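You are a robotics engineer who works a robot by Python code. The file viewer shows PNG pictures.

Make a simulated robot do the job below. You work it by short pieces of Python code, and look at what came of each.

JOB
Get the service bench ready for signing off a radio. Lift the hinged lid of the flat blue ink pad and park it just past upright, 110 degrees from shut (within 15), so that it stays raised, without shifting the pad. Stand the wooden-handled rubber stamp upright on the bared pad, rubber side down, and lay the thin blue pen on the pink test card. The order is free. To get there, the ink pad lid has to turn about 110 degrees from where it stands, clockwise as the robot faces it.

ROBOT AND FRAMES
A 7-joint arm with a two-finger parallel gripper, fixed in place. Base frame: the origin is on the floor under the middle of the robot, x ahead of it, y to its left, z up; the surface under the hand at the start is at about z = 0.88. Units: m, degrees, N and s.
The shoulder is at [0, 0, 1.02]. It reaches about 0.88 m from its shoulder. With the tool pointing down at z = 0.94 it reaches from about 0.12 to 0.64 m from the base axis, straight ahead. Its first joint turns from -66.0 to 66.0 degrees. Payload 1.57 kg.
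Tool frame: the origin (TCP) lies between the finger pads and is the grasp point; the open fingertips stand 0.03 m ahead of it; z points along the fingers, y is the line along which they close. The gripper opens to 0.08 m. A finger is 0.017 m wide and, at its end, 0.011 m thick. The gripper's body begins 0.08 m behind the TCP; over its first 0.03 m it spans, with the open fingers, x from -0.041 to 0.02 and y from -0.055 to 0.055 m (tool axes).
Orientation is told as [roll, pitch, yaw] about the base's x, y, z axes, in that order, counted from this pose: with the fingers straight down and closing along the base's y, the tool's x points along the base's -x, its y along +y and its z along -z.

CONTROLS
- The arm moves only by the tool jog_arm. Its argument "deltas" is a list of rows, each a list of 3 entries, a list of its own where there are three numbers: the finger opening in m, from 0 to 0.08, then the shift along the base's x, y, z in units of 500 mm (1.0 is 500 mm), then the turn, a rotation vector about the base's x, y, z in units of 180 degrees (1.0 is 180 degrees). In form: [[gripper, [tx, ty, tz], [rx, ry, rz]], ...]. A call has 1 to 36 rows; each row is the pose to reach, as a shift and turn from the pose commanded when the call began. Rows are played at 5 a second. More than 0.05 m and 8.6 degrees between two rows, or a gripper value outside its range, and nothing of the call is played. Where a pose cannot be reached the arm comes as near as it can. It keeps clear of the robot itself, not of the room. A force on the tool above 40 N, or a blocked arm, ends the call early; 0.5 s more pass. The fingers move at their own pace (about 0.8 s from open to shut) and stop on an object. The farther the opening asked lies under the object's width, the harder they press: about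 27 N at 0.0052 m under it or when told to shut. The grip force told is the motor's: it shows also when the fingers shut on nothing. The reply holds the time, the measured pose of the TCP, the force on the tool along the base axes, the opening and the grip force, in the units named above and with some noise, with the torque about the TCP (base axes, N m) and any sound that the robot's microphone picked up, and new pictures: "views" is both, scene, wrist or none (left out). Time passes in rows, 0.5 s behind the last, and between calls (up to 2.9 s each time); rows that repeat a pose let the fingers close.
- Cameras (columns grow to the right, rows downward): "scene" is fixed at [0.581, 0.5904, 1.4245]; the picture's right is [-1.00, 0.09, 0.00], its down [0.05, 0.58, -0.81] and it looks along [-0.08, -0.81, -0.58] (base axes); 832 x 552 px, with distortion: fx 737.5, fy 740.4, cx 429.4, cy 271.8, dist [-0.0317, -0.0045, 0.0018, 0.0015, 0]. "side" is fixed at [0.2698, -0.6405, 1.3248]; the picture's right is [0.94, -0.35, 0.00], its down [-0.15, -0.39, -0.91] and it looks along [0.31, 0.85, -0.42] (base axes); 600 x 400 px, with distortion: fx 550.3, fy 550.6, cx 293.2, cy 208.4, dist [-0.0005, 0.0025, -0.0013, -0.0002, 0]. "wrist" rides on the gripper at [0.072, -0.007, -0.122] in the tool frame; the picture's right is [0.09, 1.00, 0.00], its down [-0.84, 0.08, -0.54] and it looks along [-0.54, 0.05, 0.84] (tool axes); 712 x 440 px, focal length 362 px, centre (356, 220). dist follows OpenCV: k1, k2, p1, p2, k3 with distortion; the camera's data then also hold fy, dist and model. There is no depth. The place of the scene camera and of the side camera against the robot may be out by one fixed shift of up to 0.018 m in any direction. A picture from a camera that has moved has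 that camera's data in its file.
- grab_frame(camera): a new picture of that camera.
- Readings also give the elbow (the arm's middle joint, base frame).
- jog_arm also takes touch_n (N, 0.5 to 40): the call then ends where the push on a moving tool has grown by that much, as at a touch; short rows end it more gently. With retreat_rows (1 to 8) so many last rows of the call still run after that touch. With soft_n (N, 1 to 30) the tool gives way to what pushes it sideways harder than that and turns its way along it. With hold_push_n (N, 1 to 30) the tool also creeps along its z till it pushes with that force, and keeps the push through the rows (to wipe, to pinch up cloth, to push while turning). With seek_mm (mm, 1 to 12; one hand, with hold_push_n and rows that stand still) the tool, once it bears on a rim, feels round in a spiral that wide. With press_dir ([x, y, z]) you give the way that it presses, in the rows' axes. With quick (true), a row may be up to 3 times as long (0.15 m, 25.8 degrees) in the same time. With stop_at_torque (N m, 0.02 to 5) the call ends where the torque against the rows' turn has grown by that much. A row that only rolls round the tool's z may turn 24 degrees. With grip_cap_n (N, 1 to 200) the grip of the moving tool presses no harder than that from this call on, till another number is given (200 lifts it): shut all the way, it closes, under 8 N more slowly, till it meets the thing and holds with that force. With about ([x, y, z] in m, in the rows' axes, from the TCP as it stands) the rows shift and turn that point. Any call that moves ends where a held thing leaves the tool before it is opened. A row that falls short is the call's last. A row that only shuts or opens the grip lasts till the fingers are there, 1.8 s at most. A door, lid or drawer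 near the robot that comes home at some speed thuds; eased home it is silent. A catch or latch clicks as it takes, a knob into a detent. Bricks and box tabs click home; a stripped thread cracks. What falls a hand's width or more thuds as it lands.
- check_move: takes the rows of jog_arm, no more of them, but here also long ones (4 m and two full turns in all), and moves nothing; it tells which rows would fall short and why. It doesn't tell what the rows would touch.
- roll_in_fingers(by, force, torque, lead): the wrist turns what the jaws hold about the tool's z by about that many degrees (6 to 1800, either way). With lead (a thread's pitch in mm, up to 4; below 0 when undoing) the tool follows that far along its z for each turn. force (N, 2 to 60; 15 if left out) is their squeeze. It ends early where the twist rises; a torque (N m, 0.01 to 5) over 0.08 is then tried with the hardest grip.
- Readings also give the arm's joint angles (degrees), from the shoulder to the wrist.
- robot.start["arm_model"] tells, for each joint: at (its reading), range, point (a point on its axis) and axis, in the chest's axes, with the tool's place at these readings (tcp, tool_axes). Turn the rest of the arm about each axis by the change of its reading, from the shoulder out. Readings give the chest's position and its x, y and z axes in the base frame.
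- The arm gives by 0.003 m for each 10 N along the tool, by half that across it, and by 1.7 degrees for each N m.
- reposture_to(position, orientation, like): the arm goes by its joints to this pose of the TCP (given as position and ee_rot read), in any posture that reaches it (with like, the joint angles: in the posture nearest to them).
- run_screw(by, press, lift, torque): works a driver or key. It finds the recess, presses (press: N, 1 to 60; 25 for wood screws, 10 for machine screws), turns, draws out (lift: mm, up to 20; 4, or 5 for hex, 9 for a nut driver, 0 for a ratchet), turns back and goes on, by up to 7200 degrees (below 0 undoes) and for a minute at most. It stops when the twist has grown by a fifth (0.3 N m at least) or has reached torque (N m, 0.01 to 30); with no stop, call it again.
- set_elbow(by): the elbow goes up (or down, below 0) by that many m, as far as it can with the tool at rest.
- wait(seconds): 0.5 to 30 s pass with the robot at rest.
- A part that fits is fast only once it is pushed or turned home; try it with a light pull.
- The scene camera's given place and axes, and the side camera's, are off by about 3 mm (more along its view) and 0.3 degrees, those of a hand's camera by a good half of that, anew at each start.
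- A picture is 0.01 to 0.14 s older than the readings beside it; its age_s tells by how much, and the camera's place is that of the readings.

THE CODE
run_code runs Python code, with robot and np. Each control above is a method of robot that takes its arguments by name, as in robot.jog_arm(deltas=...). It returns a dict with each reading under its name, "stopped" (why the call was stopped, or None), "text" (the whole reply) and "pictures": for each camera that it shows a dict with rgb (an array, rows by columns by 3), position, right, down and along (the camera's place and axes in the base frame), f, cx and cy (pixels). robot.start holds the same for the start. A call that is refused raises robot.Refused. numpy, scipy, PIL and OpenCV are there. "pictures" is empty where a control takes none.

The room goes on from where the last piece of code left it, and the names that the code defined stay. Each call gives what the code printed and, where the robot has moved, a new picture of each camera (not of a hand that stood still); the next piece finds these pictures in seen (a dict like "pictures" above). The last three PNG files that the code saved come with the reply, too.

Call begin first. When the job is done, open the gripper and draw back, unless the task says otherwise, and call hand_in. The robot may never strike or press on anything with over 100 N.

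Request:
begin()

```text
The code runs in /workdir/runs/start0.
clock: 0.0
position: [0.3916, -0.1307, 1.1103]
ee_rot: [0.0, 0.0, 0.0]
wrist_force: [-0.1, -0.4, 0.3]
ft_torque: [0.02, 0.04, -0.03]
finger_gap: 0.08
grip_force: 0.0
joint angles: [18.5, 10.5, 9.2, 82.5, 0.0, 77.8, -18.5]
elbow: [0.1165, -0.0397, 1.3663]
chest position: [-0.0003, 0.0003, 1.0202]
chest axes: [[1.0, 0.0, 0.0], [0.0, 1.0, 0.0], [0.0, 0.0, 1.0]]
at 0 s; pictures: scene, wrist, side
```

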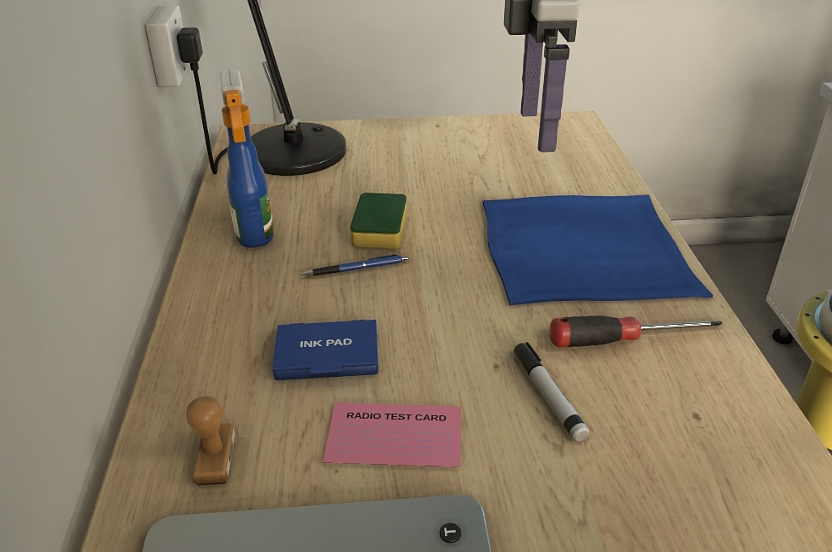

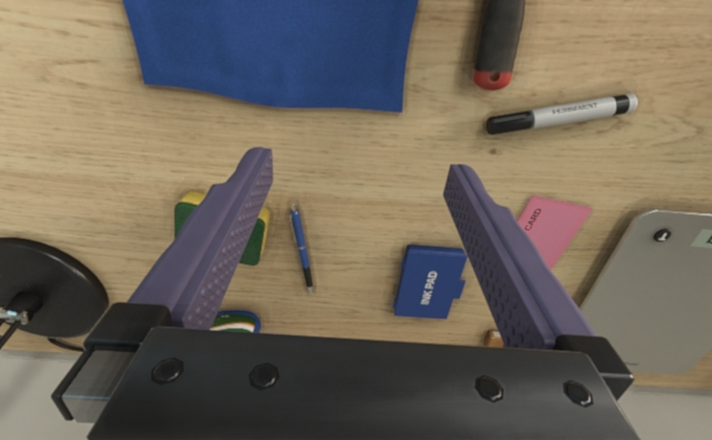

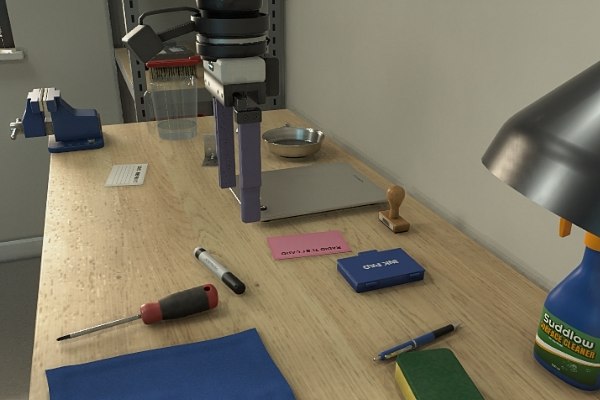

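```python
import numpy as np, cv2
from PIL import Image
print(robot.start.keys())
for k,v in robot.start.items():
    if k not in('pictures','text'): print(k,v)
for c,p in robot.start['pictures'].items():
    print(c,{k:v for k,v in p.items() if k!='rgb'})
def crop(p,x0,y0,x1,y1,s,name):
    im=Image.fromarray(p['rgb'] if isinstance(p,dict) else p).crop((x0,y0,x1,y1))
    im=im.resize((int((x1-x0)*s),int((y1-y0)*s)),Image.BICUBIC); im.save(name)
P0=robot.start['pictures']
crop(P0['scene'],160,230,480,500,4,'a.png')
crop(P0['side'],250,170,490,380,5,'b.png')
```

```text
dict_keys(['stopped', 'text', 'clock', 'position', 'ee_rot', 'wrist_force', 'ft_torque', 'finger_gap', 'grip_force', 'joint angles', 'elbow', 'chest position', 'chest axes', 'pictures', 'arm_model'])
stopped None
clock 0.0
position [0.3916, -0.1307, 1.1103]
ee_rot [0.0, 0.0, 0.0]
wrist_force [-0.1, -0.4, 0.3]
ft_torque [0.02, 0.04, -0.03]
finger_gap 0.08
grip_force 0.0
joint angles [18.5, 10.5, 9.2, 82.5, 0.0, 77.8, -18.5]
elbow [0.1165, -0.0397, 1.3663]
chest position [-0.0003, 0.0003, 1.0202]
chest axes [[1.0, 0.0, 0.0], [0.0, 1.0, 0.0], [0.0, 0.0, 1.0]]
arm_model {'at': [18.48, 10.5, 9.16, 82.51, 0.0, 77.82, -18.48], 'range': [[-64.0, 64.0], [-84.0, 118.0], [-26.0, 95.0], [2.0, 147.0], [-164.0, 164.0], [-115.0, 115.0], [-172.0, 172.0]], 'point': [[0.0, 0.0, -0.118], [0.0, 0.0, 0.0], [0.0319, -0.0107, 0.1817], [0.1165, -0.0389, 0.3461], [0.2084, -0.0696, 0.3545], [0.3915, -0.1308, 0.3128], [0.3915, -0.1308, 0.2468]], 'axis': [[0.0, 0.0, -1.0], [0.3169, 0.9484, 0.0], [0.3169, 0.9484, 0.0], [0.3169, 0.9484, 0.0], [0.9271, -0.3098, -0.211], [0.3169, 0.9484, 0.0], [0.0, 0.0, -1.0]], 'slides': [False, False, False, False, False, False, False], 'tcp': [0.3915, -0.1308, 0.0918], 'tool_axes': [[-1.0, -0.0001, 0.0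], [-0.0001, 1.0, 0.0], [0.0, 0.0, -1.0]]}
scene {'position': array([0.581 , 0.5904, 1.4245]), 'right': array([-0.9957,  0.0923,  0.    ]), 'down': array([ 0.0535,  0.5775, -0.8146]), 'along': array([-0.0752, -0.8112, -0.58  ]), 'f': 737.5, 'cx': 429.4, 'cy': 271.8, 'fy': 740.4, 'dist': array([-0.0317, -0.0045,  0.0018,  0.0015,  0.    ]), 'model': 'radial', 'age_s': 0.043}
wrist {'position': array([ 0.3181, -0.1363,  1.2346]), 'right': array([-9.260e-02,  9.956e-01, -9.000e-04]), 'down': array([0.8368, 0.0784, 0.5419]), 'along': array([ 0.5397,  0.0495, -0.8404]), 'f': 362.3, 'cx': 356.0, 'cy': 220.0, 'age_s': 0.038}
side {'position': array([ 0.2698, -0.6405,  1.3248]), 'right': array([ 0.9385, -0.3453,  0.    ]), 'down': array([-0.1452, -0.3947, -0.9073]), 'along': array([ 0.3133,  0.8515, -0.4205]), 'f': 550.3, 'cx': 293.2, 'cy': 208.4, 'fy': 550.6, 'dist': array([-0.0005,  0.0025, -0.0013, -0.0002,  0.    ]), 'model': 'radial', 'age_s': 0.077}
at 0 s; pictures: a.png, b.png
```

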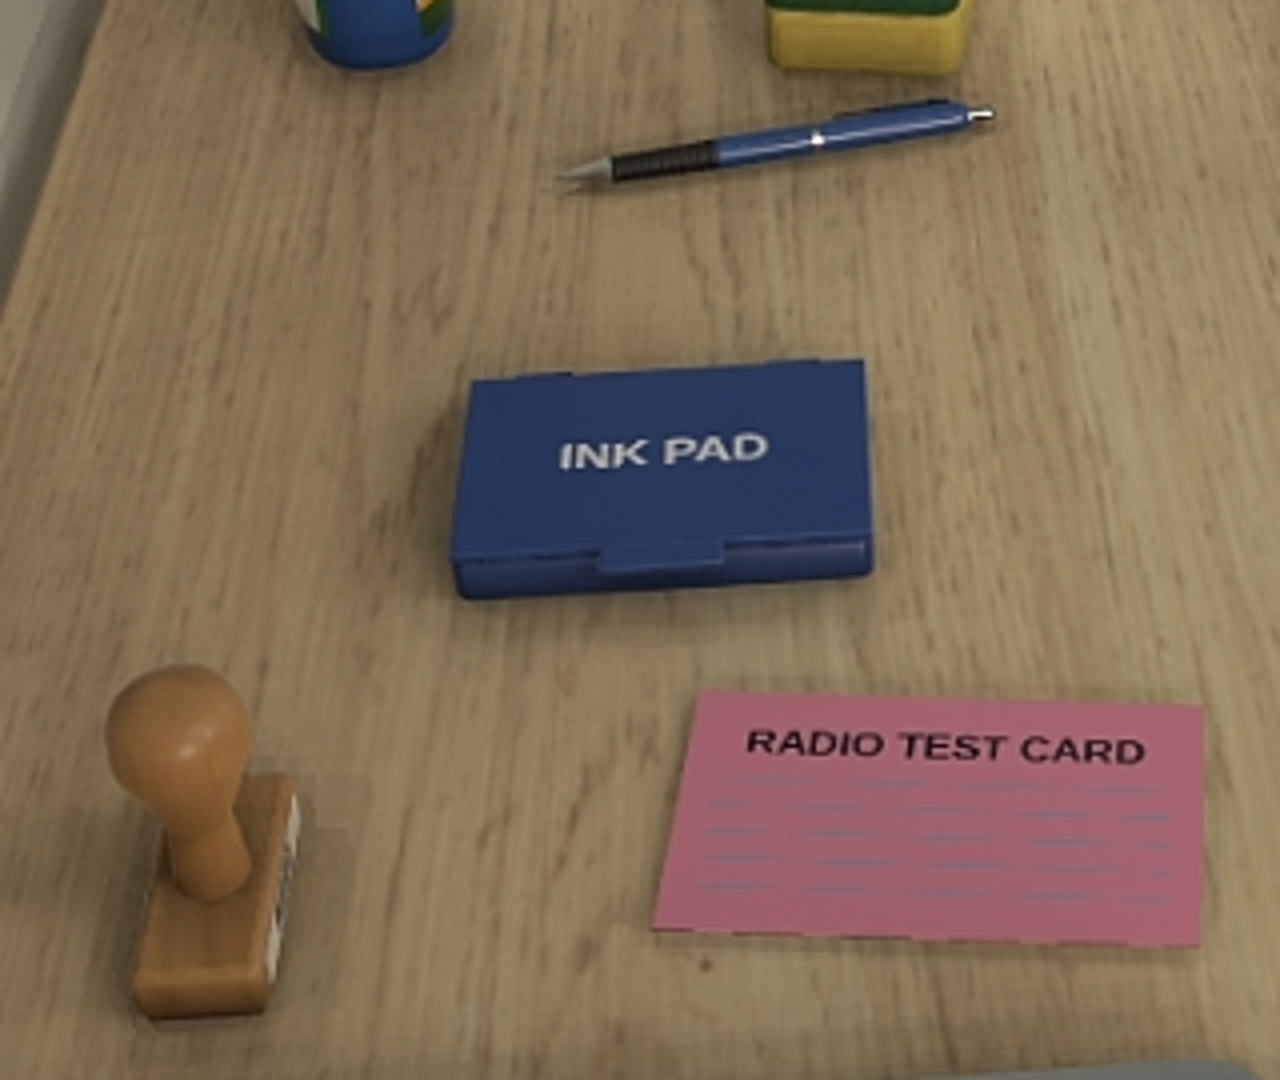

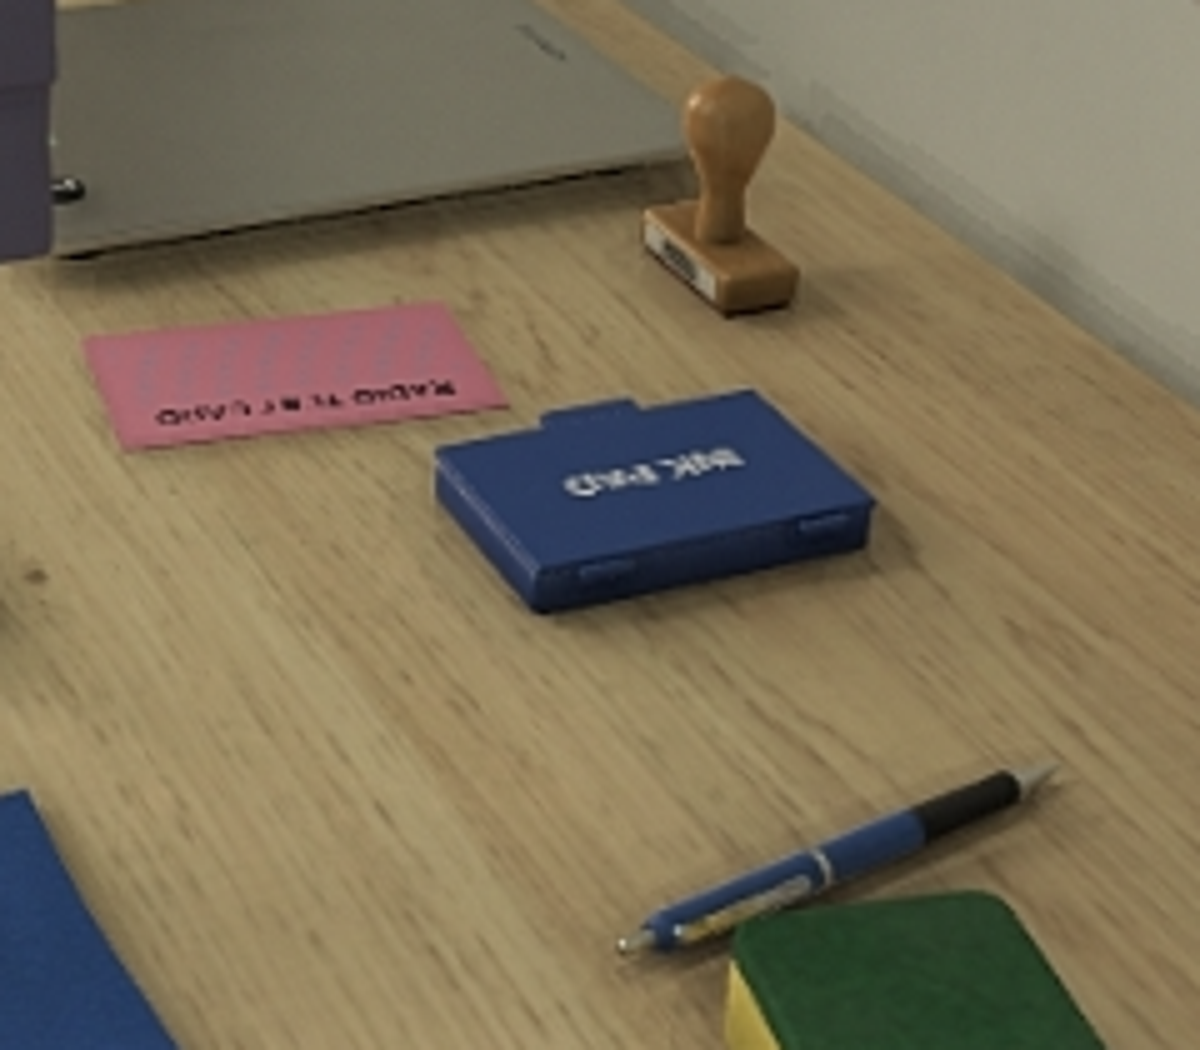

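```python
from scipy.spatial.transform import Rotation as Rot
np.set_printoptions(precision=4,suppress=True,linewidth=150)
def ray(p,u,v):
    fy=p.get('fy',p['f'])
    if 'dist' in p:
        K=np.array([[p['f'],0,p['cx']],[0,fy,p['cy']],[0,0,1]])
        x,y=cv2.undistortPoints(np.array([[[u,v]]],float),K,np.array(p['dist'],float)).ravel()
    else: x,y=(u-p['cx'])/p['f'],(v-p['cy'])/fy
    d=x*np.array(p['right'])+y*np.array(p['down'])+np.array(p['along'])
    return np.array(p['position'],float),d/np.linalg.norm(d)
def onz(p,u,v,z):
    o,d=ray(p,u,v); return o+d*(z-o[2])/d[2]
def tri(obs):
    A=np.zeros((3,3));b=np.zeros(3);rs=[]
    for p,u,v in obs:
        o,d=ray(p,u,v);M=np.eye(3)-np.outer(d,d);A+=M;b+=M@o;rs.append((o,M))
    X=np.linalg.solve(A,b)
    return X,np.array([np.linalg.norm(M@(X-o)) for o,M in rs])
def proj(p,X):
    X=np.atleast_2d(X)-np.array(p['position'])
    c=np.stack([X@p['right'],X@p['down'],X@p['along']],1)
    fy=p.get('fy',p['f'])
    K=np.array([[p['f'],0,p['cx']],[0,fy,p['cy']],[0,0,1]])
    return cv2.projectPoints(c,np.zeros(3),np.zeros(3),K,np.array(p.get('dist',np.zeros(5)),float))[0].reshape(-1,2)
S,D,W=P0['scene'],P0['side'],P0['wrist']
def s(u,v): return (S,160+u/4-.5,230+v/4-.5)
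def d(u,v): return (D,250+u/5-.5,170+v/5-.5)
pts={'card a':[s(702,690),d(511,407)],'card b':[s(1204,708),d(126,451)],'card c':[s(1199,947),d(82,336),(W,591,207)],'card d':[s(653,929),d(441,301)],
'lid hinge far':[s(472,381),d(877,501),(W,394,314)],'lid hinge near':[s(864,360),d(540,568),(W,409,245)],'lid front near':[s(872,529),d(436,450)],'lid front far':[s(451,551),d(752,390)],
'pen tip':[s(555,181),d(1060,765),(W,312,294)],'pen end':[s(995,114),d(617,947),(W,294,203)],'stamp knob':[s(179,735),d(730,118)]}
for k,o in pts.items(): print(k,*tri(o))
```

```text
card a [0.6268 0.0563 0.889 ] [0. 0.]
card b [0.5017 0.0735 0.8884] [0.0002 0.0002]
card c [0.5084 0.1472 0.8867] [0.004  0.0046 0.0075]
card d [0.6369 0.1322 0.8893] [0.0004 0.0004]
lid hinge far [ 0.6884 -0.0535  0.8994] [0.004  0.0049 0.0088]
lid hinge near [ 0.5772 -0.0529  0.8989] [0.0058 0.0068 0.0124]
lid front near [0.582  0.0168 0.9035] [0.0001 0.0001]
lid front far [0.6907 0.0158 0.904 ] [0.0001 0.0001]
pen tip [ 0.6734 -0.1654  0.8867] [0.0034 0.0051 0.0082]
pen end [ 0.5332 -0.1887  0.8876] [0.0038 0.0037 0.0073]
stamp knob [0.7371 0.1188 0.9486] [0.0005 0.0005]
at 0 s; pictures: none, as the robot has not moved
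```

```python
R0=np.diag([-1.,1,-1])
def Rrpy(r,p,y): return Rot.from_euler('xyz',[r,p,y],degrees=True).as_matrix()@R0
def rpy(R): return Rot.from_matrix(R@R0.T).as_euler('xyz',degrees=True)
st={'p':np.array(robot.start['position'],float),'R':Rrpy(*robot.start['ee_rot']),'g':0.08,'last':robot.start}
def show(r):
    print('t',r.get('clock'),'pos',r['position'],'rot',r['ee_rot'],'F',r['wrist_force'],'T',r['ft_torque'],'gap',r['finger_gap'],'gf',r['grip_force'],'q',r['joint angles'],'stop',r['stopped'])
    ex={k:v for k,v in r.items() if k not in ('clock','position','ee_rot','wrist_force','ft_torque','finger_gap','grip_force','joint angles','stopped','text','pictures','elbow','chest position','chest axes')}
    if ex: print('  ',ex)
def rows_for(poses):
    return [[float(g),list(map(float,(np.array(p)-st['p'])/0.5)),list(map(float,Rot.from_matrix(R@st['R'].T).as_rotvec()/np.pi))] for p,R,g in poses]
def interp(p0,R0_,p1,R1,g,step=0.03,astep=6):
    rv=Rot.from_matrix(R1@R0_.T).as_rotvec()
    n=max(1,int(np.ceil(np.linalg.norm(p1-p0)/step)),int(np.ceil(np.degrees(np.linalg.norm(rv))/astep)))
    return [(p0+(p1-p0)*i/n,Rot.from_rotvec(rv*i/n).as_matrix()@R0_,g) for i in range(1,n+1)]
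def sync(r):
    st['p']=np.array(r['position'],float);st['R']=Rrpy(*r['ee_rot'])
def play(poses,quiet=False,**kw):
    for i in range(0,len(poses),36):
        ch=poses[i:i+36]
        r=robot.jog_arm(deltas=rows_for(ch),**kw)
        st['last']=r;st['g']=ch[-1][2]
        err=np.linalg.norm(np.array(r['position'])-ch[-1][0])
        if r['stopped'] or err>0.006:
            sync(r); print('!! stopped/short',r['stopped'],'err',err); print(r['text']); break
        st['p']=np.array(ch[-1][0],float);st['R']=ch[-1][1]
    if not quiet: show(r)
    return r
def go(p=None,R=None,g=None,step=0.03,astep=6,hold=1,**kw):
    p=st['p'] if p is None else np.array(p,float);R=st['R'] if R is None else R;g=st['g'] if g is None else g
    ps=interp(st['p'],st['R'],p,R,g,step,astep);ps+= [ps[-1]]*hold
    return play(ps,**kw)
def chk(poses):
    r=robot.check_move(deltas=rows_for(poses)); print(r['text']); return r
def frame(c):
    return robot.grab_frame(camera=c)['pictures'][c]
go([0.47,-0.02,1.08],Rrpy(0,0,0))
W1=frame('wrist')
go([0.55,0.0,1.02],Rrpy(0,0,0))
W2=frame('wrist')
crop(W1,0,0,712,440,2,'a.png');crop(W2,0,0,712,440,2,'b.png')
```

```text
t 1.5 pos [0.4685, -0.0189, 1.0825] rot [-0.1, 0.1, 0.0] F [0.3, -0.6, -0.3] T [-0.02, 0.0, -0.05] gap 0.08 gf 0.0 q [2.3, 20.5, 8.8, 73.5, -0.1, 77.2, -2.3] stop None
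   {"joints allow a turn about the tool's z of": [170.0, -170.0]}
t 2.7 pos [0.5493, 0.0008, 1.0203] rot [0.0, 0.1, 0.0] F [-0.5, -0.7, 0.1] T [-0.02, 0.02, -0.01] gap 0.08 gf 0.1 q [-0.1, 37.0, 7.3, 58.9, 0.0, 77.0, 0.1] stop None
   {"joints allow a turn about the tool's z of": [170.0, -170.0]}
at 3 s; pictures: scene, wrist, side, a.png, b.png
```

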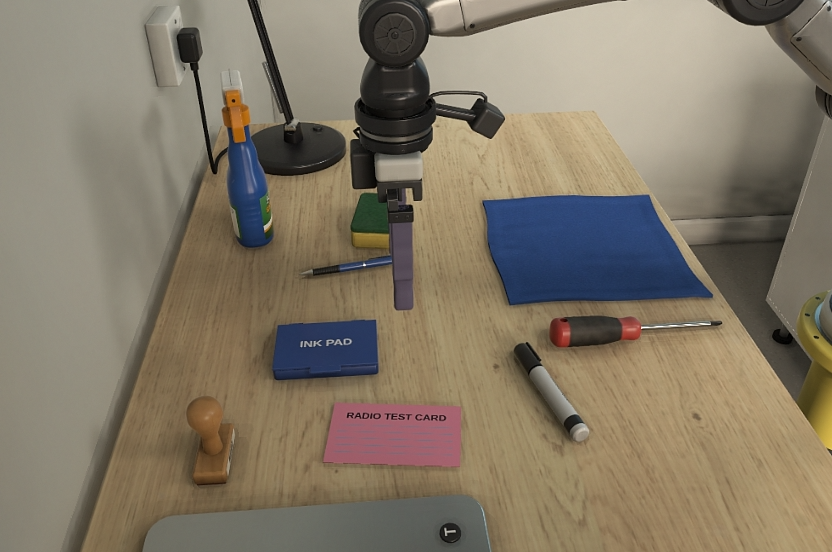

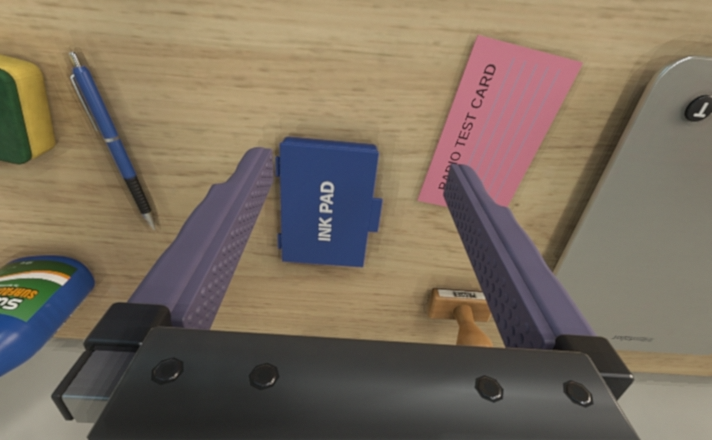

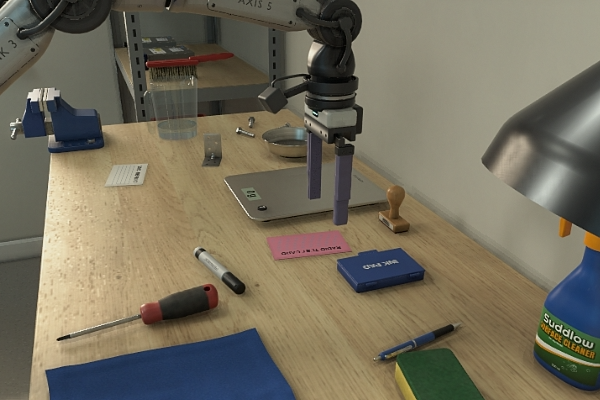

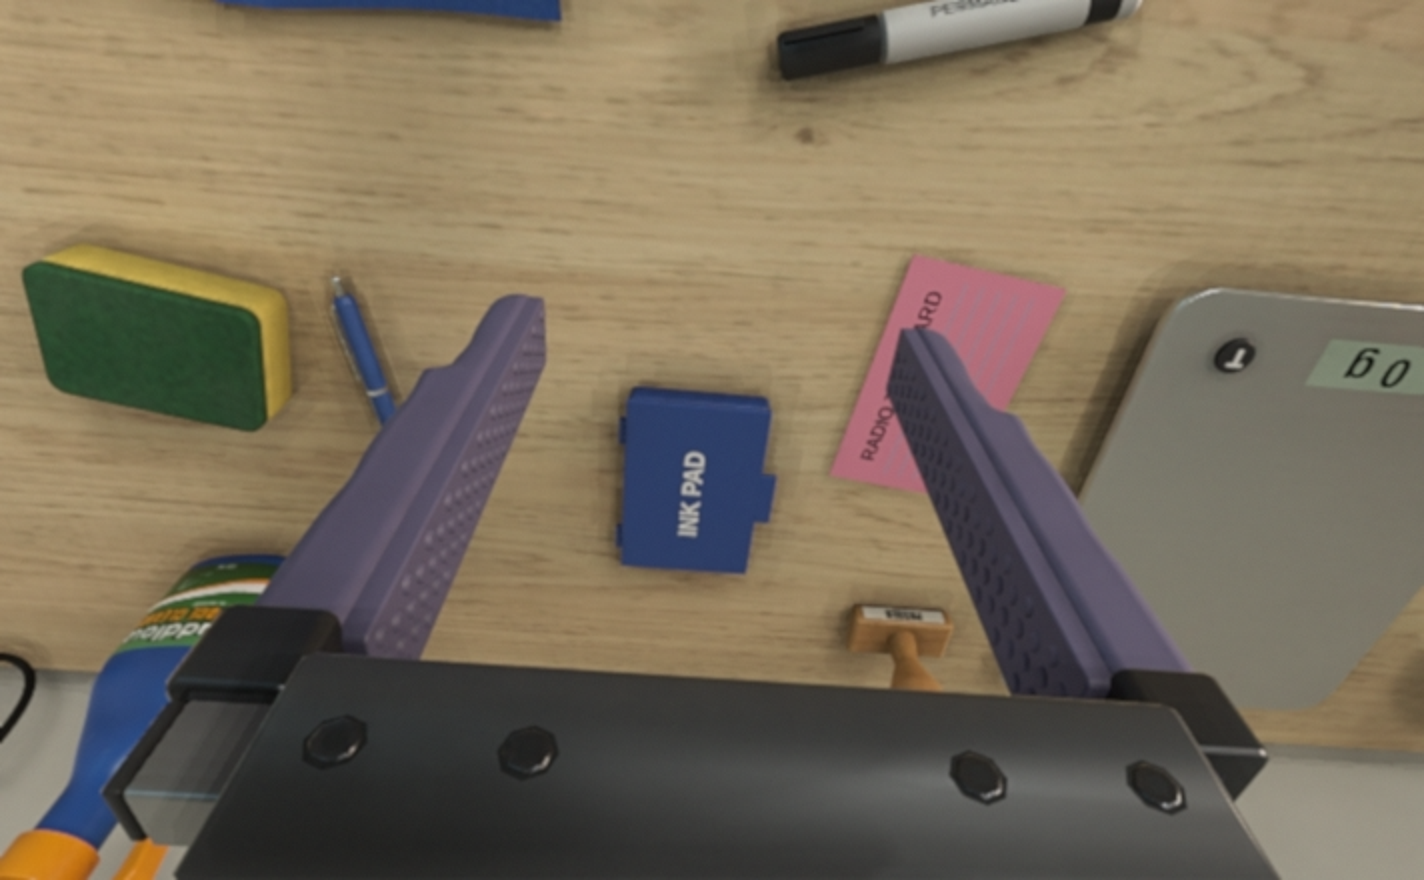

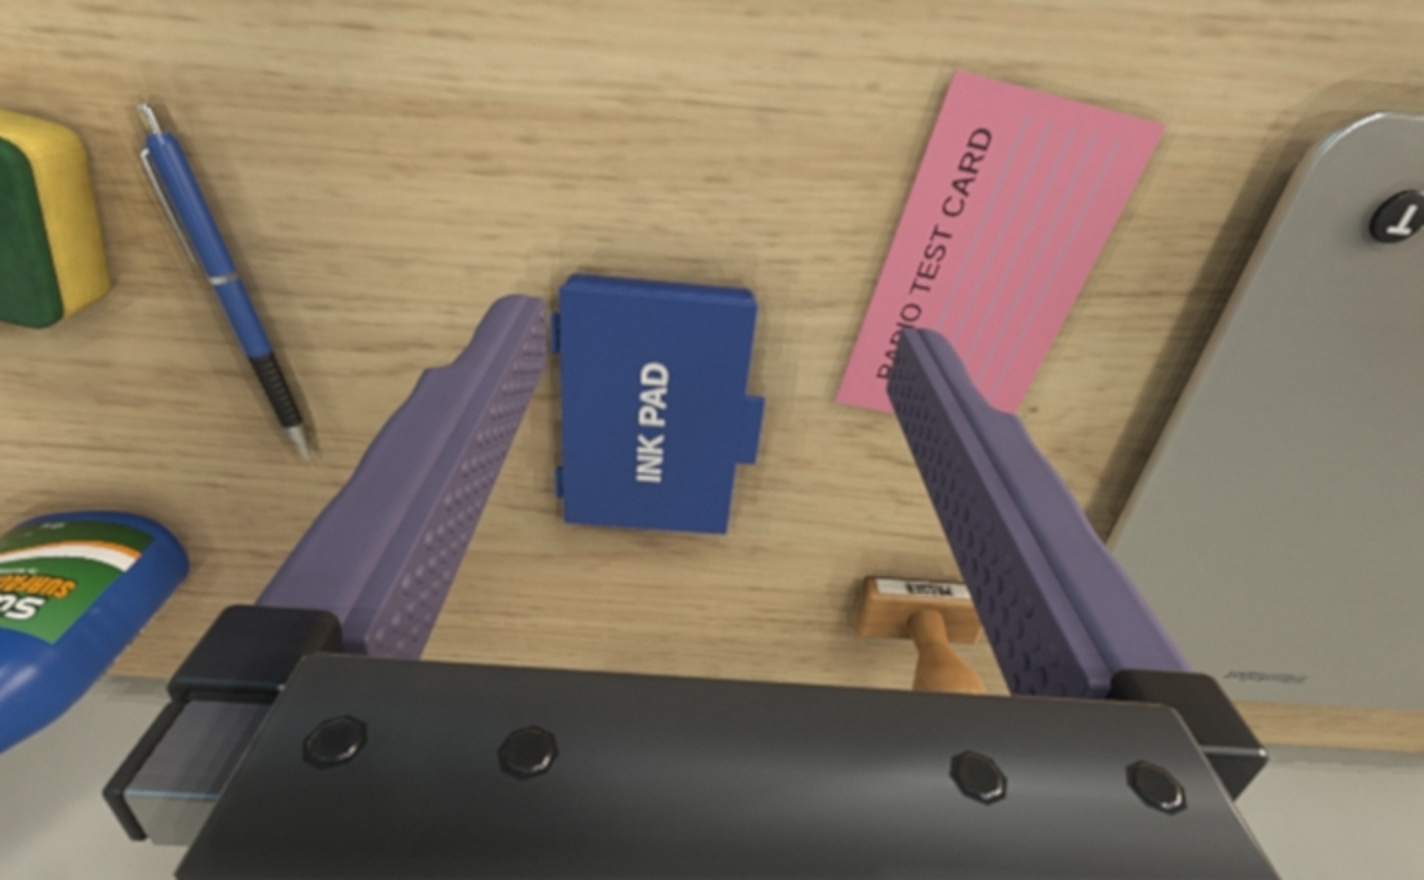

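```python
go([0.57,0.10,1.02],Rrpy(0,0,-45),hold=3)
W3=frame('wrist')
go([0.61,0.05,0.985],Rrpy(0,0,-90),hold=3)
W4=frame('wrist')
crop(W3,0,0,712,440,2,'a.png');crop(W4,0,0,712,440,2,'b.png')
```

```text
t 5.0 pos [0.5705, 0.0991, 1.0212] rot [-0.2, 0.1, -44.8] F [-0.2, -0.1, -0.4] T [0.01, 0.0, 0.0] gap 0.08 gf 0.0 q [-9.9, 44.8, 3.9, 48.9, 0.1, 82.6, 54.7] stop None
   {'mean force': [0.0, 0.16, -0.05], "joints allow a turn about the tool's z of": [110.0, -220.0]}
t 7.3 pos [0.6101, 0.0492, 0.9862] rot [0.0, 0.1, -89.8] F [0.6, 0.1, 0.2] T [0.01, -0.02, 0.0] gap 0.08 gf 0.0 q [-4.6, 54.4, 1.7, 39.4, 0.1, 84.4, 94.4] stop None
   {'mean force': [0.03, -0.33, -0.17], "joints allow a turn about the tool's z of": [70.0, -260.0]}
at 7 s; pictures: scene, wrist, side, a.png, b.png
```

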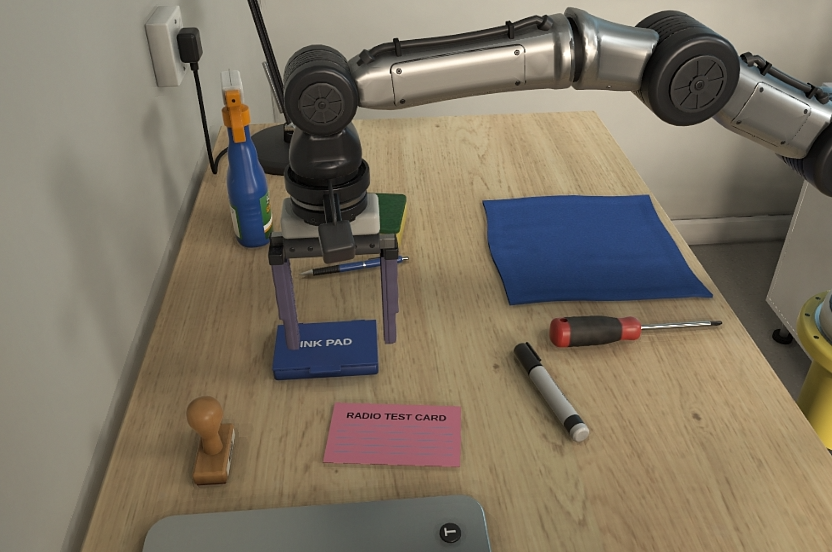

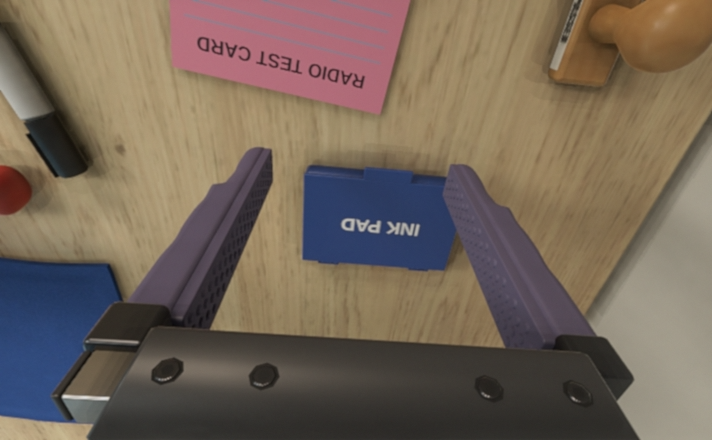

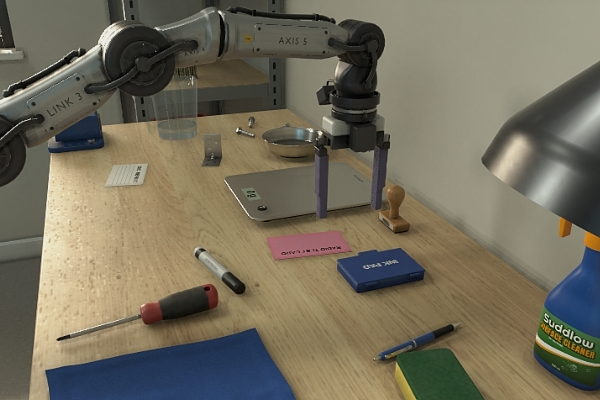

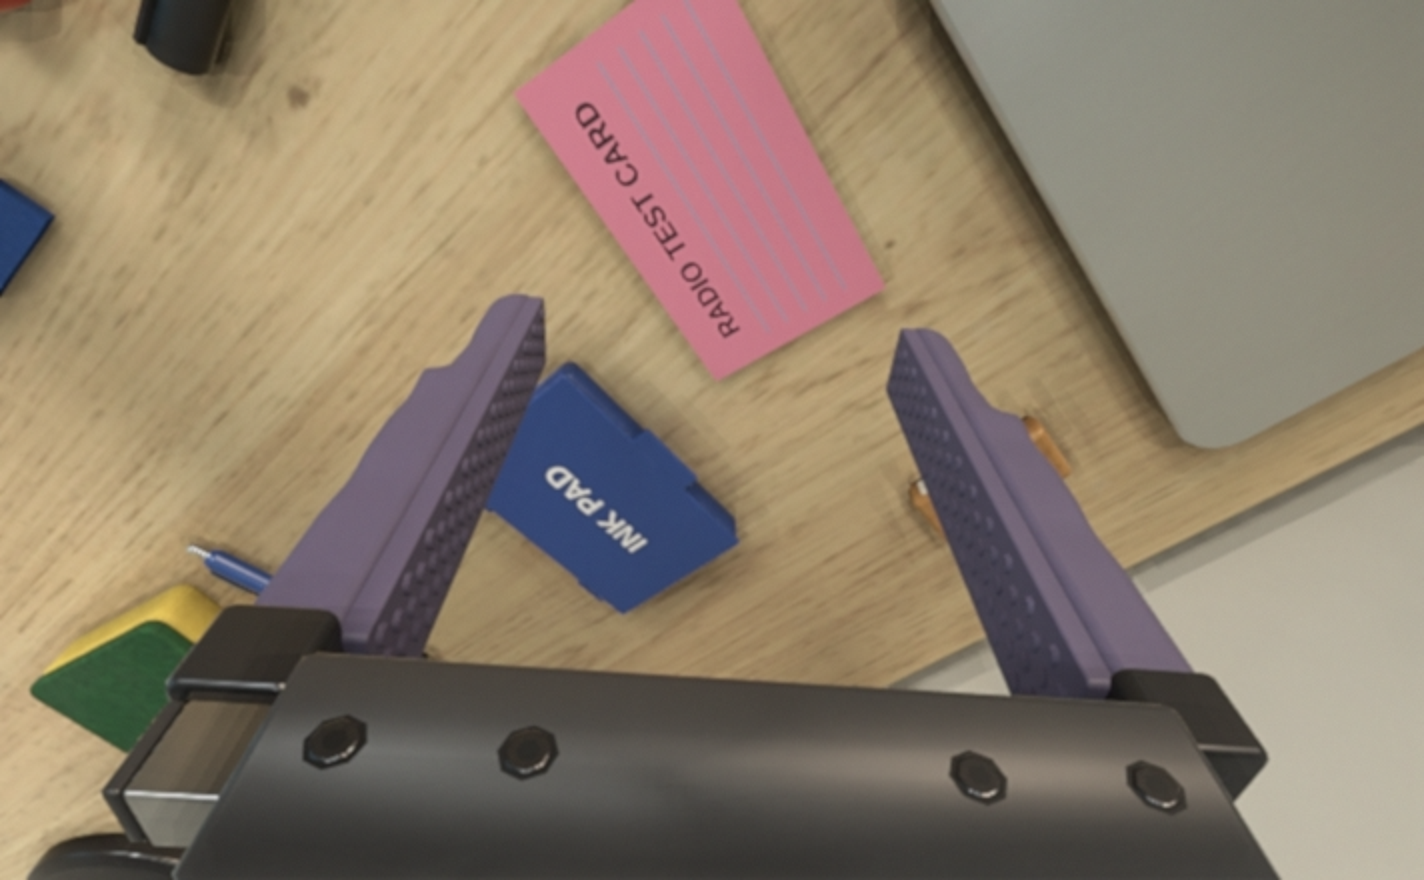

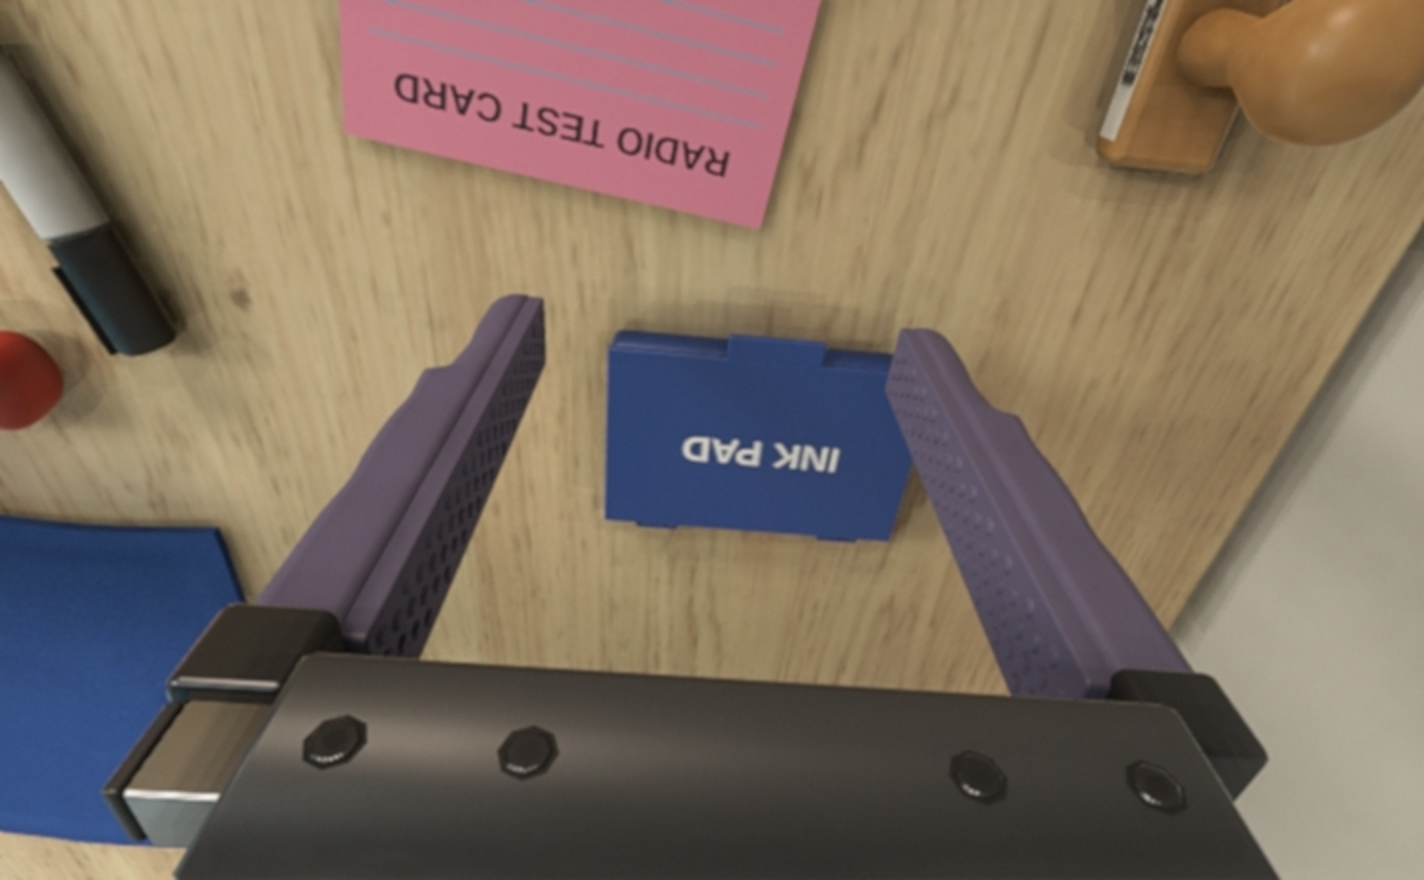

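```python
def w(P,u,v): return (P,u/2-.25,v/2-.25)
ptsw={'card a':[w(W1,831,473),w(W2,836,401),w(W3,720,381),w(W4,761,230)],
'card b':[w(W1,914,256),w(W2,957,70),w(W3,515,94),w(W4,346,133)],
'card c':[w(W1,1065,289),w(W2,1165,127),(W,591,207)],
'lid hinge far':[w(W1,621,566),w(W2,565,522),w(W3,624,613),w(W4,890,540)],
'lid hinge near':[w(W1,627,403),w(W2,560,289),w(W4,606,519)],
'lid front far':[w(W1,746,573),w(W2,726,534),w(W3,738,541)],
'lid front near':[w(W1,771,411),w(W2,756,303),w(W4,609,349)],
'tab near':[w(W1,776,476),w(W2,765,398),w(W3,647,432),w(W4,730,337)],
'tab far':[w(W1,770,522),w(W2,755,464),w(W3,696,482),w(W4,826,343)],
'pen end':[w(W1,336,276),w(W2,143,102),w(W3,188,548),(W,294,203)],
'pen tip':[w(W2,310,462),(W,312,294)],
'knot':[w(W1,806,135),w(W3,298,96),w(W4,240,297)]}
XW={}
for k,o in ptsw.items():
    X,e=tri(o);XW[k]=X
    print(k,X,e, (X-tri(pts[k][:2])[0]) if k in pts else '')
```

```text
card a [0.6223 0.0592 0.8801] [0.0023 0.0007 0.0007 0.0027] [-0.0046  0.0029 -0.0088]
card b [0.497  0.0751 0.8805] [0.001  0.0015 0.0004 0.0021] [-0.0048  0.0017 -0.0079]
card c [0.5071 0.1543 0.8738] [0.0007 0.0005 0.0004] [-0.0049  0.005  -0.0161]
lid hinge far [ 0.6864 -0.0519  0.894 ] [0.0006 0.0005 0.0009 0.0015] [-0.0047  0.0027 -0.009 ]
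lid hinge near [ 0.5779 -0.0516  0.8949] [0.0006 0.0008 0.001 ] [-0.0043  0.0016 -0.0084]
lid front far [0.6837 0.0199 0.896 ] [0.0006 0.0007 0.0002] [-0.007   0.0041 -0.0081]
lid front near [0.577  0.0192 0.8939] [0.0013 0.0008 0.002 ] [-0.005   0.0024 -0.0096]
tab near [0.6157 0.0274 0.895 ] [0.0012 0.0009 0.0005 0.0017] 
tab far [0.6465 0.0278 0.8959] [0.0019 0.0005 0.0012 0.0014] 
pen end [ 0.5294 -0.1877  0.8835] [0.0005 0.001  0.0015 0.0018] [-0.0065  0.0021 -0.0066]
pen tip [ 0.6704 -0.1639  0.8813] [0.002 0.002] [-0.0053  0.003  -0.0089]
knot [0.4514 0.0179 0.8771] [0.0014 0.0003 0.0013]
at 7 s; pictures: none, as the robot has not moved
```

```python
from scipy.optimize import least_squares
def adj(p,x):
    q=dict(p);B=np.stack([p['right'],p['down'],p['along']],1).astype(float)
    U,_,Vt=np.linalg.svd(B);B=U@Vt
    q['position']=np.array(p['position'])+B@x[:3]
    B2=B@Rot.from_rotvec(x[3:6]).as_matrix()
    q['right'],q['down'],q['along']=B2.T
    if len(x)>6: q['position']=q['position']+x[6:9]
    return q
obs={k:list(v) for k,v in ptsw.items()}
for k in pts:
    obs.setdefault(k,[]).extend(pts[k][:2])
obs['card d'].append(w(W3,886,287))
obs['knot']+= [(S,496,367),d(36,576)]
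obs['tab near']+=[s(722,557),d(541,413)]
obs['tab far']+=[s(599,565),d(632,399)]
del obs['stamp knob']
keys=list(obs)
def cams(x): return {'w':x[:6],'s':np.r_[x[6:12],x[18:21]],'d':np.r_[x[12:18],x[18:21]]}
def kind(p): return 'w' if 'dist' not in p else ('s' if p['f']>700 else 'd')
def res(x):
    c=cams(x);r=[]
    for i,k in enumerate(keys):
        X=x[21+3*i:24+3*i]
        for p,u,v in obs[k]: r+=list((proj(adj(p,c[kind(p)]),X)[0]-[u,v])/0.7)
    r+=list(x[:3]/0.002)+list(x[3:6]/0.003)+list(x[6:9]/0.003)+list(x[9:12]/0.005)+list(x[12:15]/0.003)+list(x[15:18]/0.005)+list(x[18:21]/0.012)
    return np.array(r)
x0=np.r_[np.zeros(21),np.concatenate([tri(obs[k])[0] for k in keys])]
sol=least_squares(res,x0,loss='soft_l1',x_scale=0.001)
CAL=cams(sol.x);print(CAL, np.sqrt(np.mean(sol.fun**2)))
XB={k:sol.x[21+3*i:24+3*i] for i,k in enumerate(keys)}
for k in XB: print(k,XB[k])
def C(p): return adj(p,CAL[kind(p)])
# finger helper: E = inner tip edge of +y finger
def tcp_for_E(E,R,g=0.08): return np.array(E)-0.03*R[:,2]-g/2*R[:,1]
for yaw in (0,8,12):
    R=Rrpy(-50,0,yaw)
    print(yaw);chk([(tcp_for_E([0.627,0.04,0.95],R),R,0.08),(tcp_for_E([0.627,0.04,0.889],R),R,0.08),(tcp_for_E([0.627,0.02,0.889],R),R,0.08),(tcp_for_E([0.627,0.0,0.945],R),R,0.08)])
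```

```text
{'w': array([-0.0018, -0.0001, -0.0004, -0.0043, -0.0006,  0.0028]), 's': array([ 0.0003, -0.0005,  0.0018,  0.0082,  0.0009, -0.0024, -0.0037,  0.0054, -0.0116]), 'd': array([-0.0004, -0.0007,  0.002 ,  0.0006,  0.0013, -0.002 , -0.0037,  0.0054, -0.0116])} 0.7357718059223876
card a [0.6218 0.0574 0.8824]
card b [0.497  0.0737 0.8819]
card c [0.5072 0.1487 0.8816]
lid hinge far [ 0.6852 -0.0534  0.8964]
lid hinge near [ 0.577  -0.0527  0.897 ]
lid front far [0.6846 0.0175 0.8973]
lid front near [0.5767 0.0178 0.8965]
tab near [0.6151 0.0258 0.8973]
tab far [0.6464 0.0258 0.8972]
pen end [ 0.5296 -0.189   0.8853]
pen tip [ 0.6697 -0.1652  0.8847]
knot [0.4514 0.0173 0.8794]
card d [0.6315 0.1316 0.8812]
0
would fall short: row 1, 2, 3, 4 (row 1: the arm is stretched; short by 0.023 m and 83.0 degrees; another posture of the arm reaches the last pose)
8
would fall short: row 1, 2, 3, 4 (row 1: the arm is stretched; short by 0.023 m and 88.0 degrees; another posture of the arm reaches the last pose)
12
would fall short: row 1, 2 (row 1: the arm is stretched; short by 0.022 m and 91.0 degrees; another posture of the arm reaches the last pose)
at 7 s; pictures: scene, wrist, side
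```

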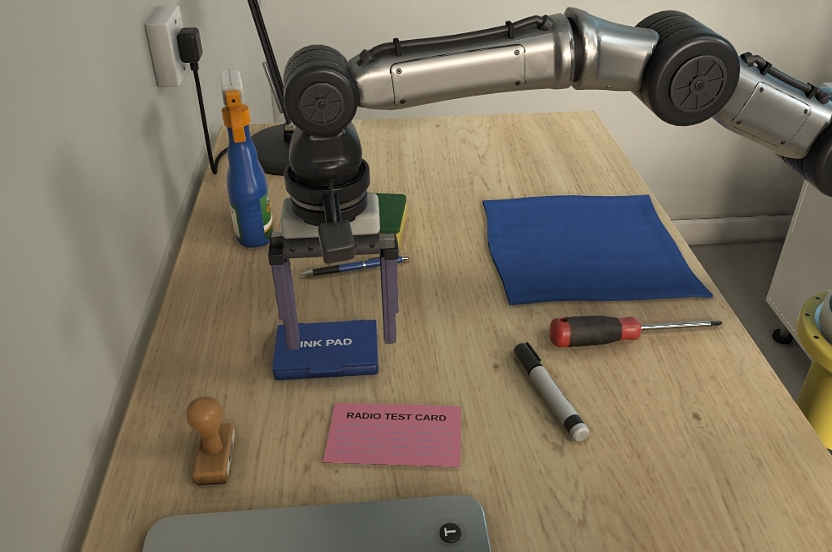

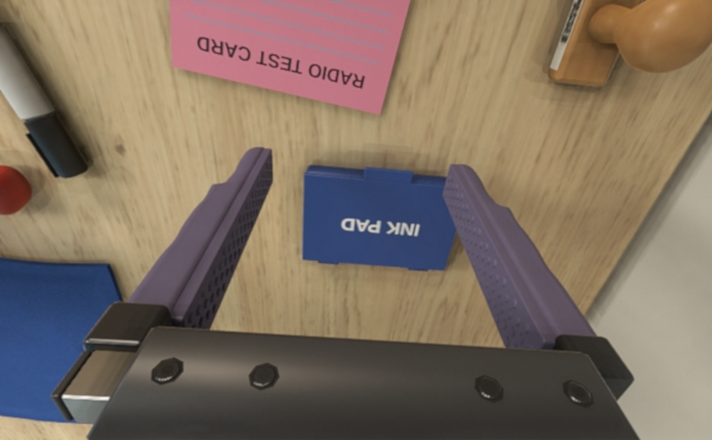

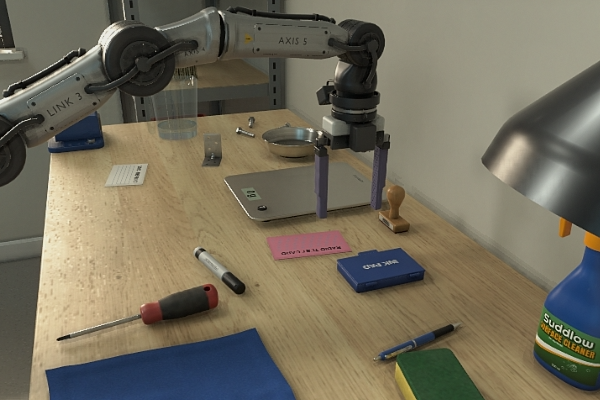

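```python
go([0.55,0.05,1.01],Rrpy(0,0,-90))
go([0.55,0.05,1.01],Rrpy(0,0,0))
go([0.56,0.04,1.0],Rrpy(-48,0,14))
for ro,yaw in ((-48,8),(-48,12),(-48,16)):
    R=Rrpy(ro,0,yaw)
    print(yaw);chk([(tcp_for_E([0.627,0.04,0.92],R),R,0.08),(tcp_for_E([0.627,0.04,0.889],R),R,0.08),(tcp_for_E([0.627,0.02,0.889],R),R,0.08),(tcp_for_E([0.627,0.0,0.945],R),R,0.08)])
```

```text
t 8.5 pos [0.5504, 0.0499, 1.0113] rot [0.0, 0.1, -89.8] F [-0.1, -0.1, -0.9] T [-0.01, 0.03, -0.03] gap 0.08 gf 0.0 q [-5.1, 37.1, 8.6, 58.6, 0.1, 75.7, 94.9] stop None
   {"joints allow a turn about the tool's z of": [70.0, -260.0]}
t 11.9 pos [0.5503, 0.0497, 1.0116] rot [0.1, 0.2, 0.4] F [0.0, -0.6, 0.8] T [0.0, 0.01, 0.0] gap 0.08 gf 0.1 q [-5.1, 37.0, 9.0, 58.1, 0.2, 76.0, 4.7] stop None
   {"joints allow a turn about the tool's z of": [160.0, -170.0]}
t 14.0 pos [0.5594, 0.0398, 1.0012] rot [-48.1, 0.2, 14.1] F [0.1, 0.0, -1.1] T [0.0, -0.01, 0.01] gap 0.08 gf 0.1 q [-21.0, 39.4, 14.4, 61.9, -49.0, 78.1, 23.5] stop None
   {"joints allow a turn about the tool's z of": [150.0, -190.0]}
8
every row is in reach
12
every row is in reach
16
every row is in reach
at 14 s; pictures: scene, wrist, side
```

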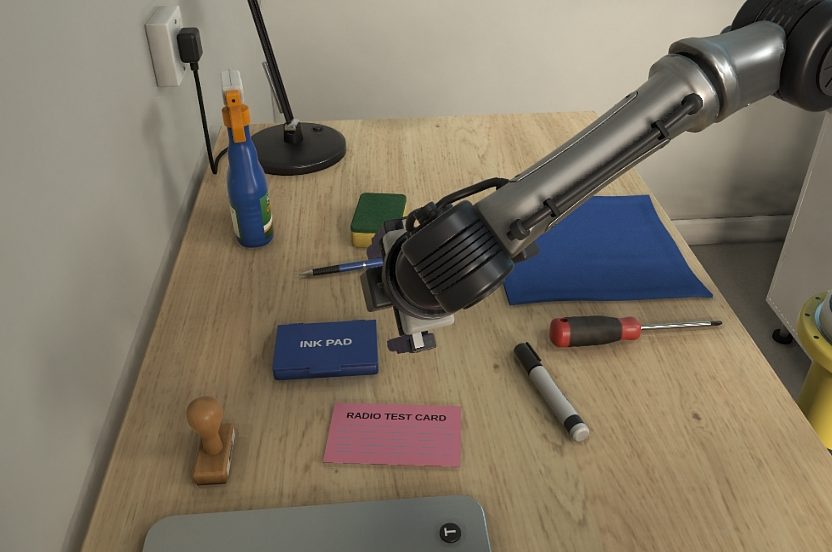

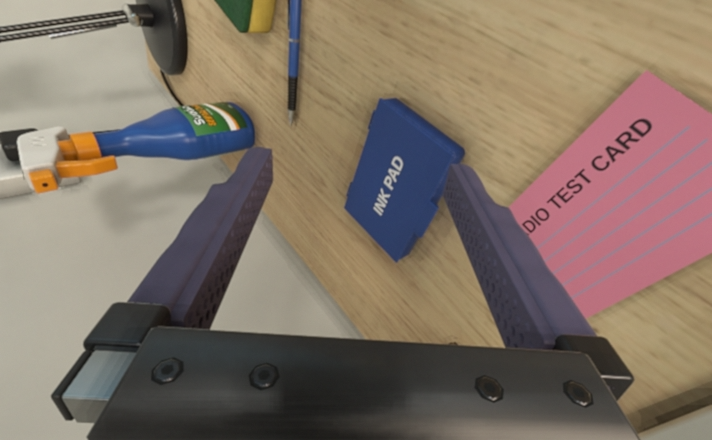

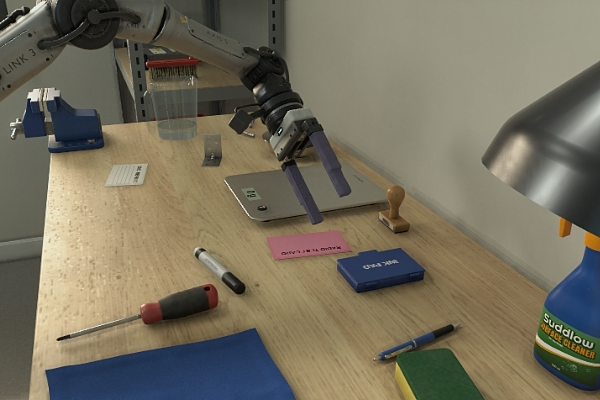

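```python
RH=Rrpy(-48,0,10)
def Eof(r,g=0.08):
    R=Rrpy(*r['ee_rot']);return np.array(r['position'])+0.03*R[:,2]+g/2*R[:,1]
go(tcp_for_E([0.627,0.040,0.925],RH),RH,step=0.02)
r=go(tcp_for_E([0.627,0.040,0.900],RH),RH,step=0.01,hold=3)
print(Eof(r))
W5=frame('wrist')
def mark(p,Xs,box,s,name,cal=True):
    q=C(p) if cal else p
    x0,y0,x1,y1=box
    im=np.array(Image.fromarray(p['rgb']).crop(box).resize((int((x1-x0)*s),int((y1-y0)*s)),Image.BICUBIC))
    for X in Xs:
        u,v=proj(q,np.array(X,float))[0]
        cv2.circle(im,(int(round((u+.5-x0)*s)),int(round((v+.5-y0)*s))),3,(255,0,0),-1)
    Image.fromarray(im).save(name)
def fingerpts(r,g=0.08):
    R=Rrpy(*r['ee_rot']);p=np.array(r['position'])
    return [p+R@np.array([sx*0.0085,sy*(g/2+t),0.03]) for sx in(-1,1) for sy in (-1,1) for t in (0,0.011)]
padk=['lid hinge far','lid hinge near','lid front far','lid front near','tab near','tab far']
mark(W5,[XB[k] for k in padk]+fingerpts(r),(230,40,560,300),4,'a.png')
```

```text
t 15.2 pos [0.6288, 0.036, 0.9773] rot [-47.9, 0.1, 9.9] F [-0.7, 0.7, 0.6] T [0.0, 0.02, -0.01] gap 0.08 gf 0.0 q [-18.1, 61.0, 4.2, 37.5, -47.3, 87.5, 14.8] stop None
   {"joints allow a turn about the tool's z of": [160.0, -180.0]}
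t 16.5 pos [0.6273, 0.034, 0.9522] rot [-48.0, 0.0, 10.0] F [-0.6, -1.0, -0.4] T [0.01, 0.0, -0.03] gap 0.08 gf 0.1 q [-18.2, 60.9, 6.2, 39.4, -47.6, 84.8, 17.7] stop None
   {'mean force': [-0.24, 0.17, -0.08], "joints allow a turn about the tool's z of": [160.0, -190.0]}
[0.6265 0.0384 0.9024]
at 17 s; pictures: scene, wrist, side, a.png
```

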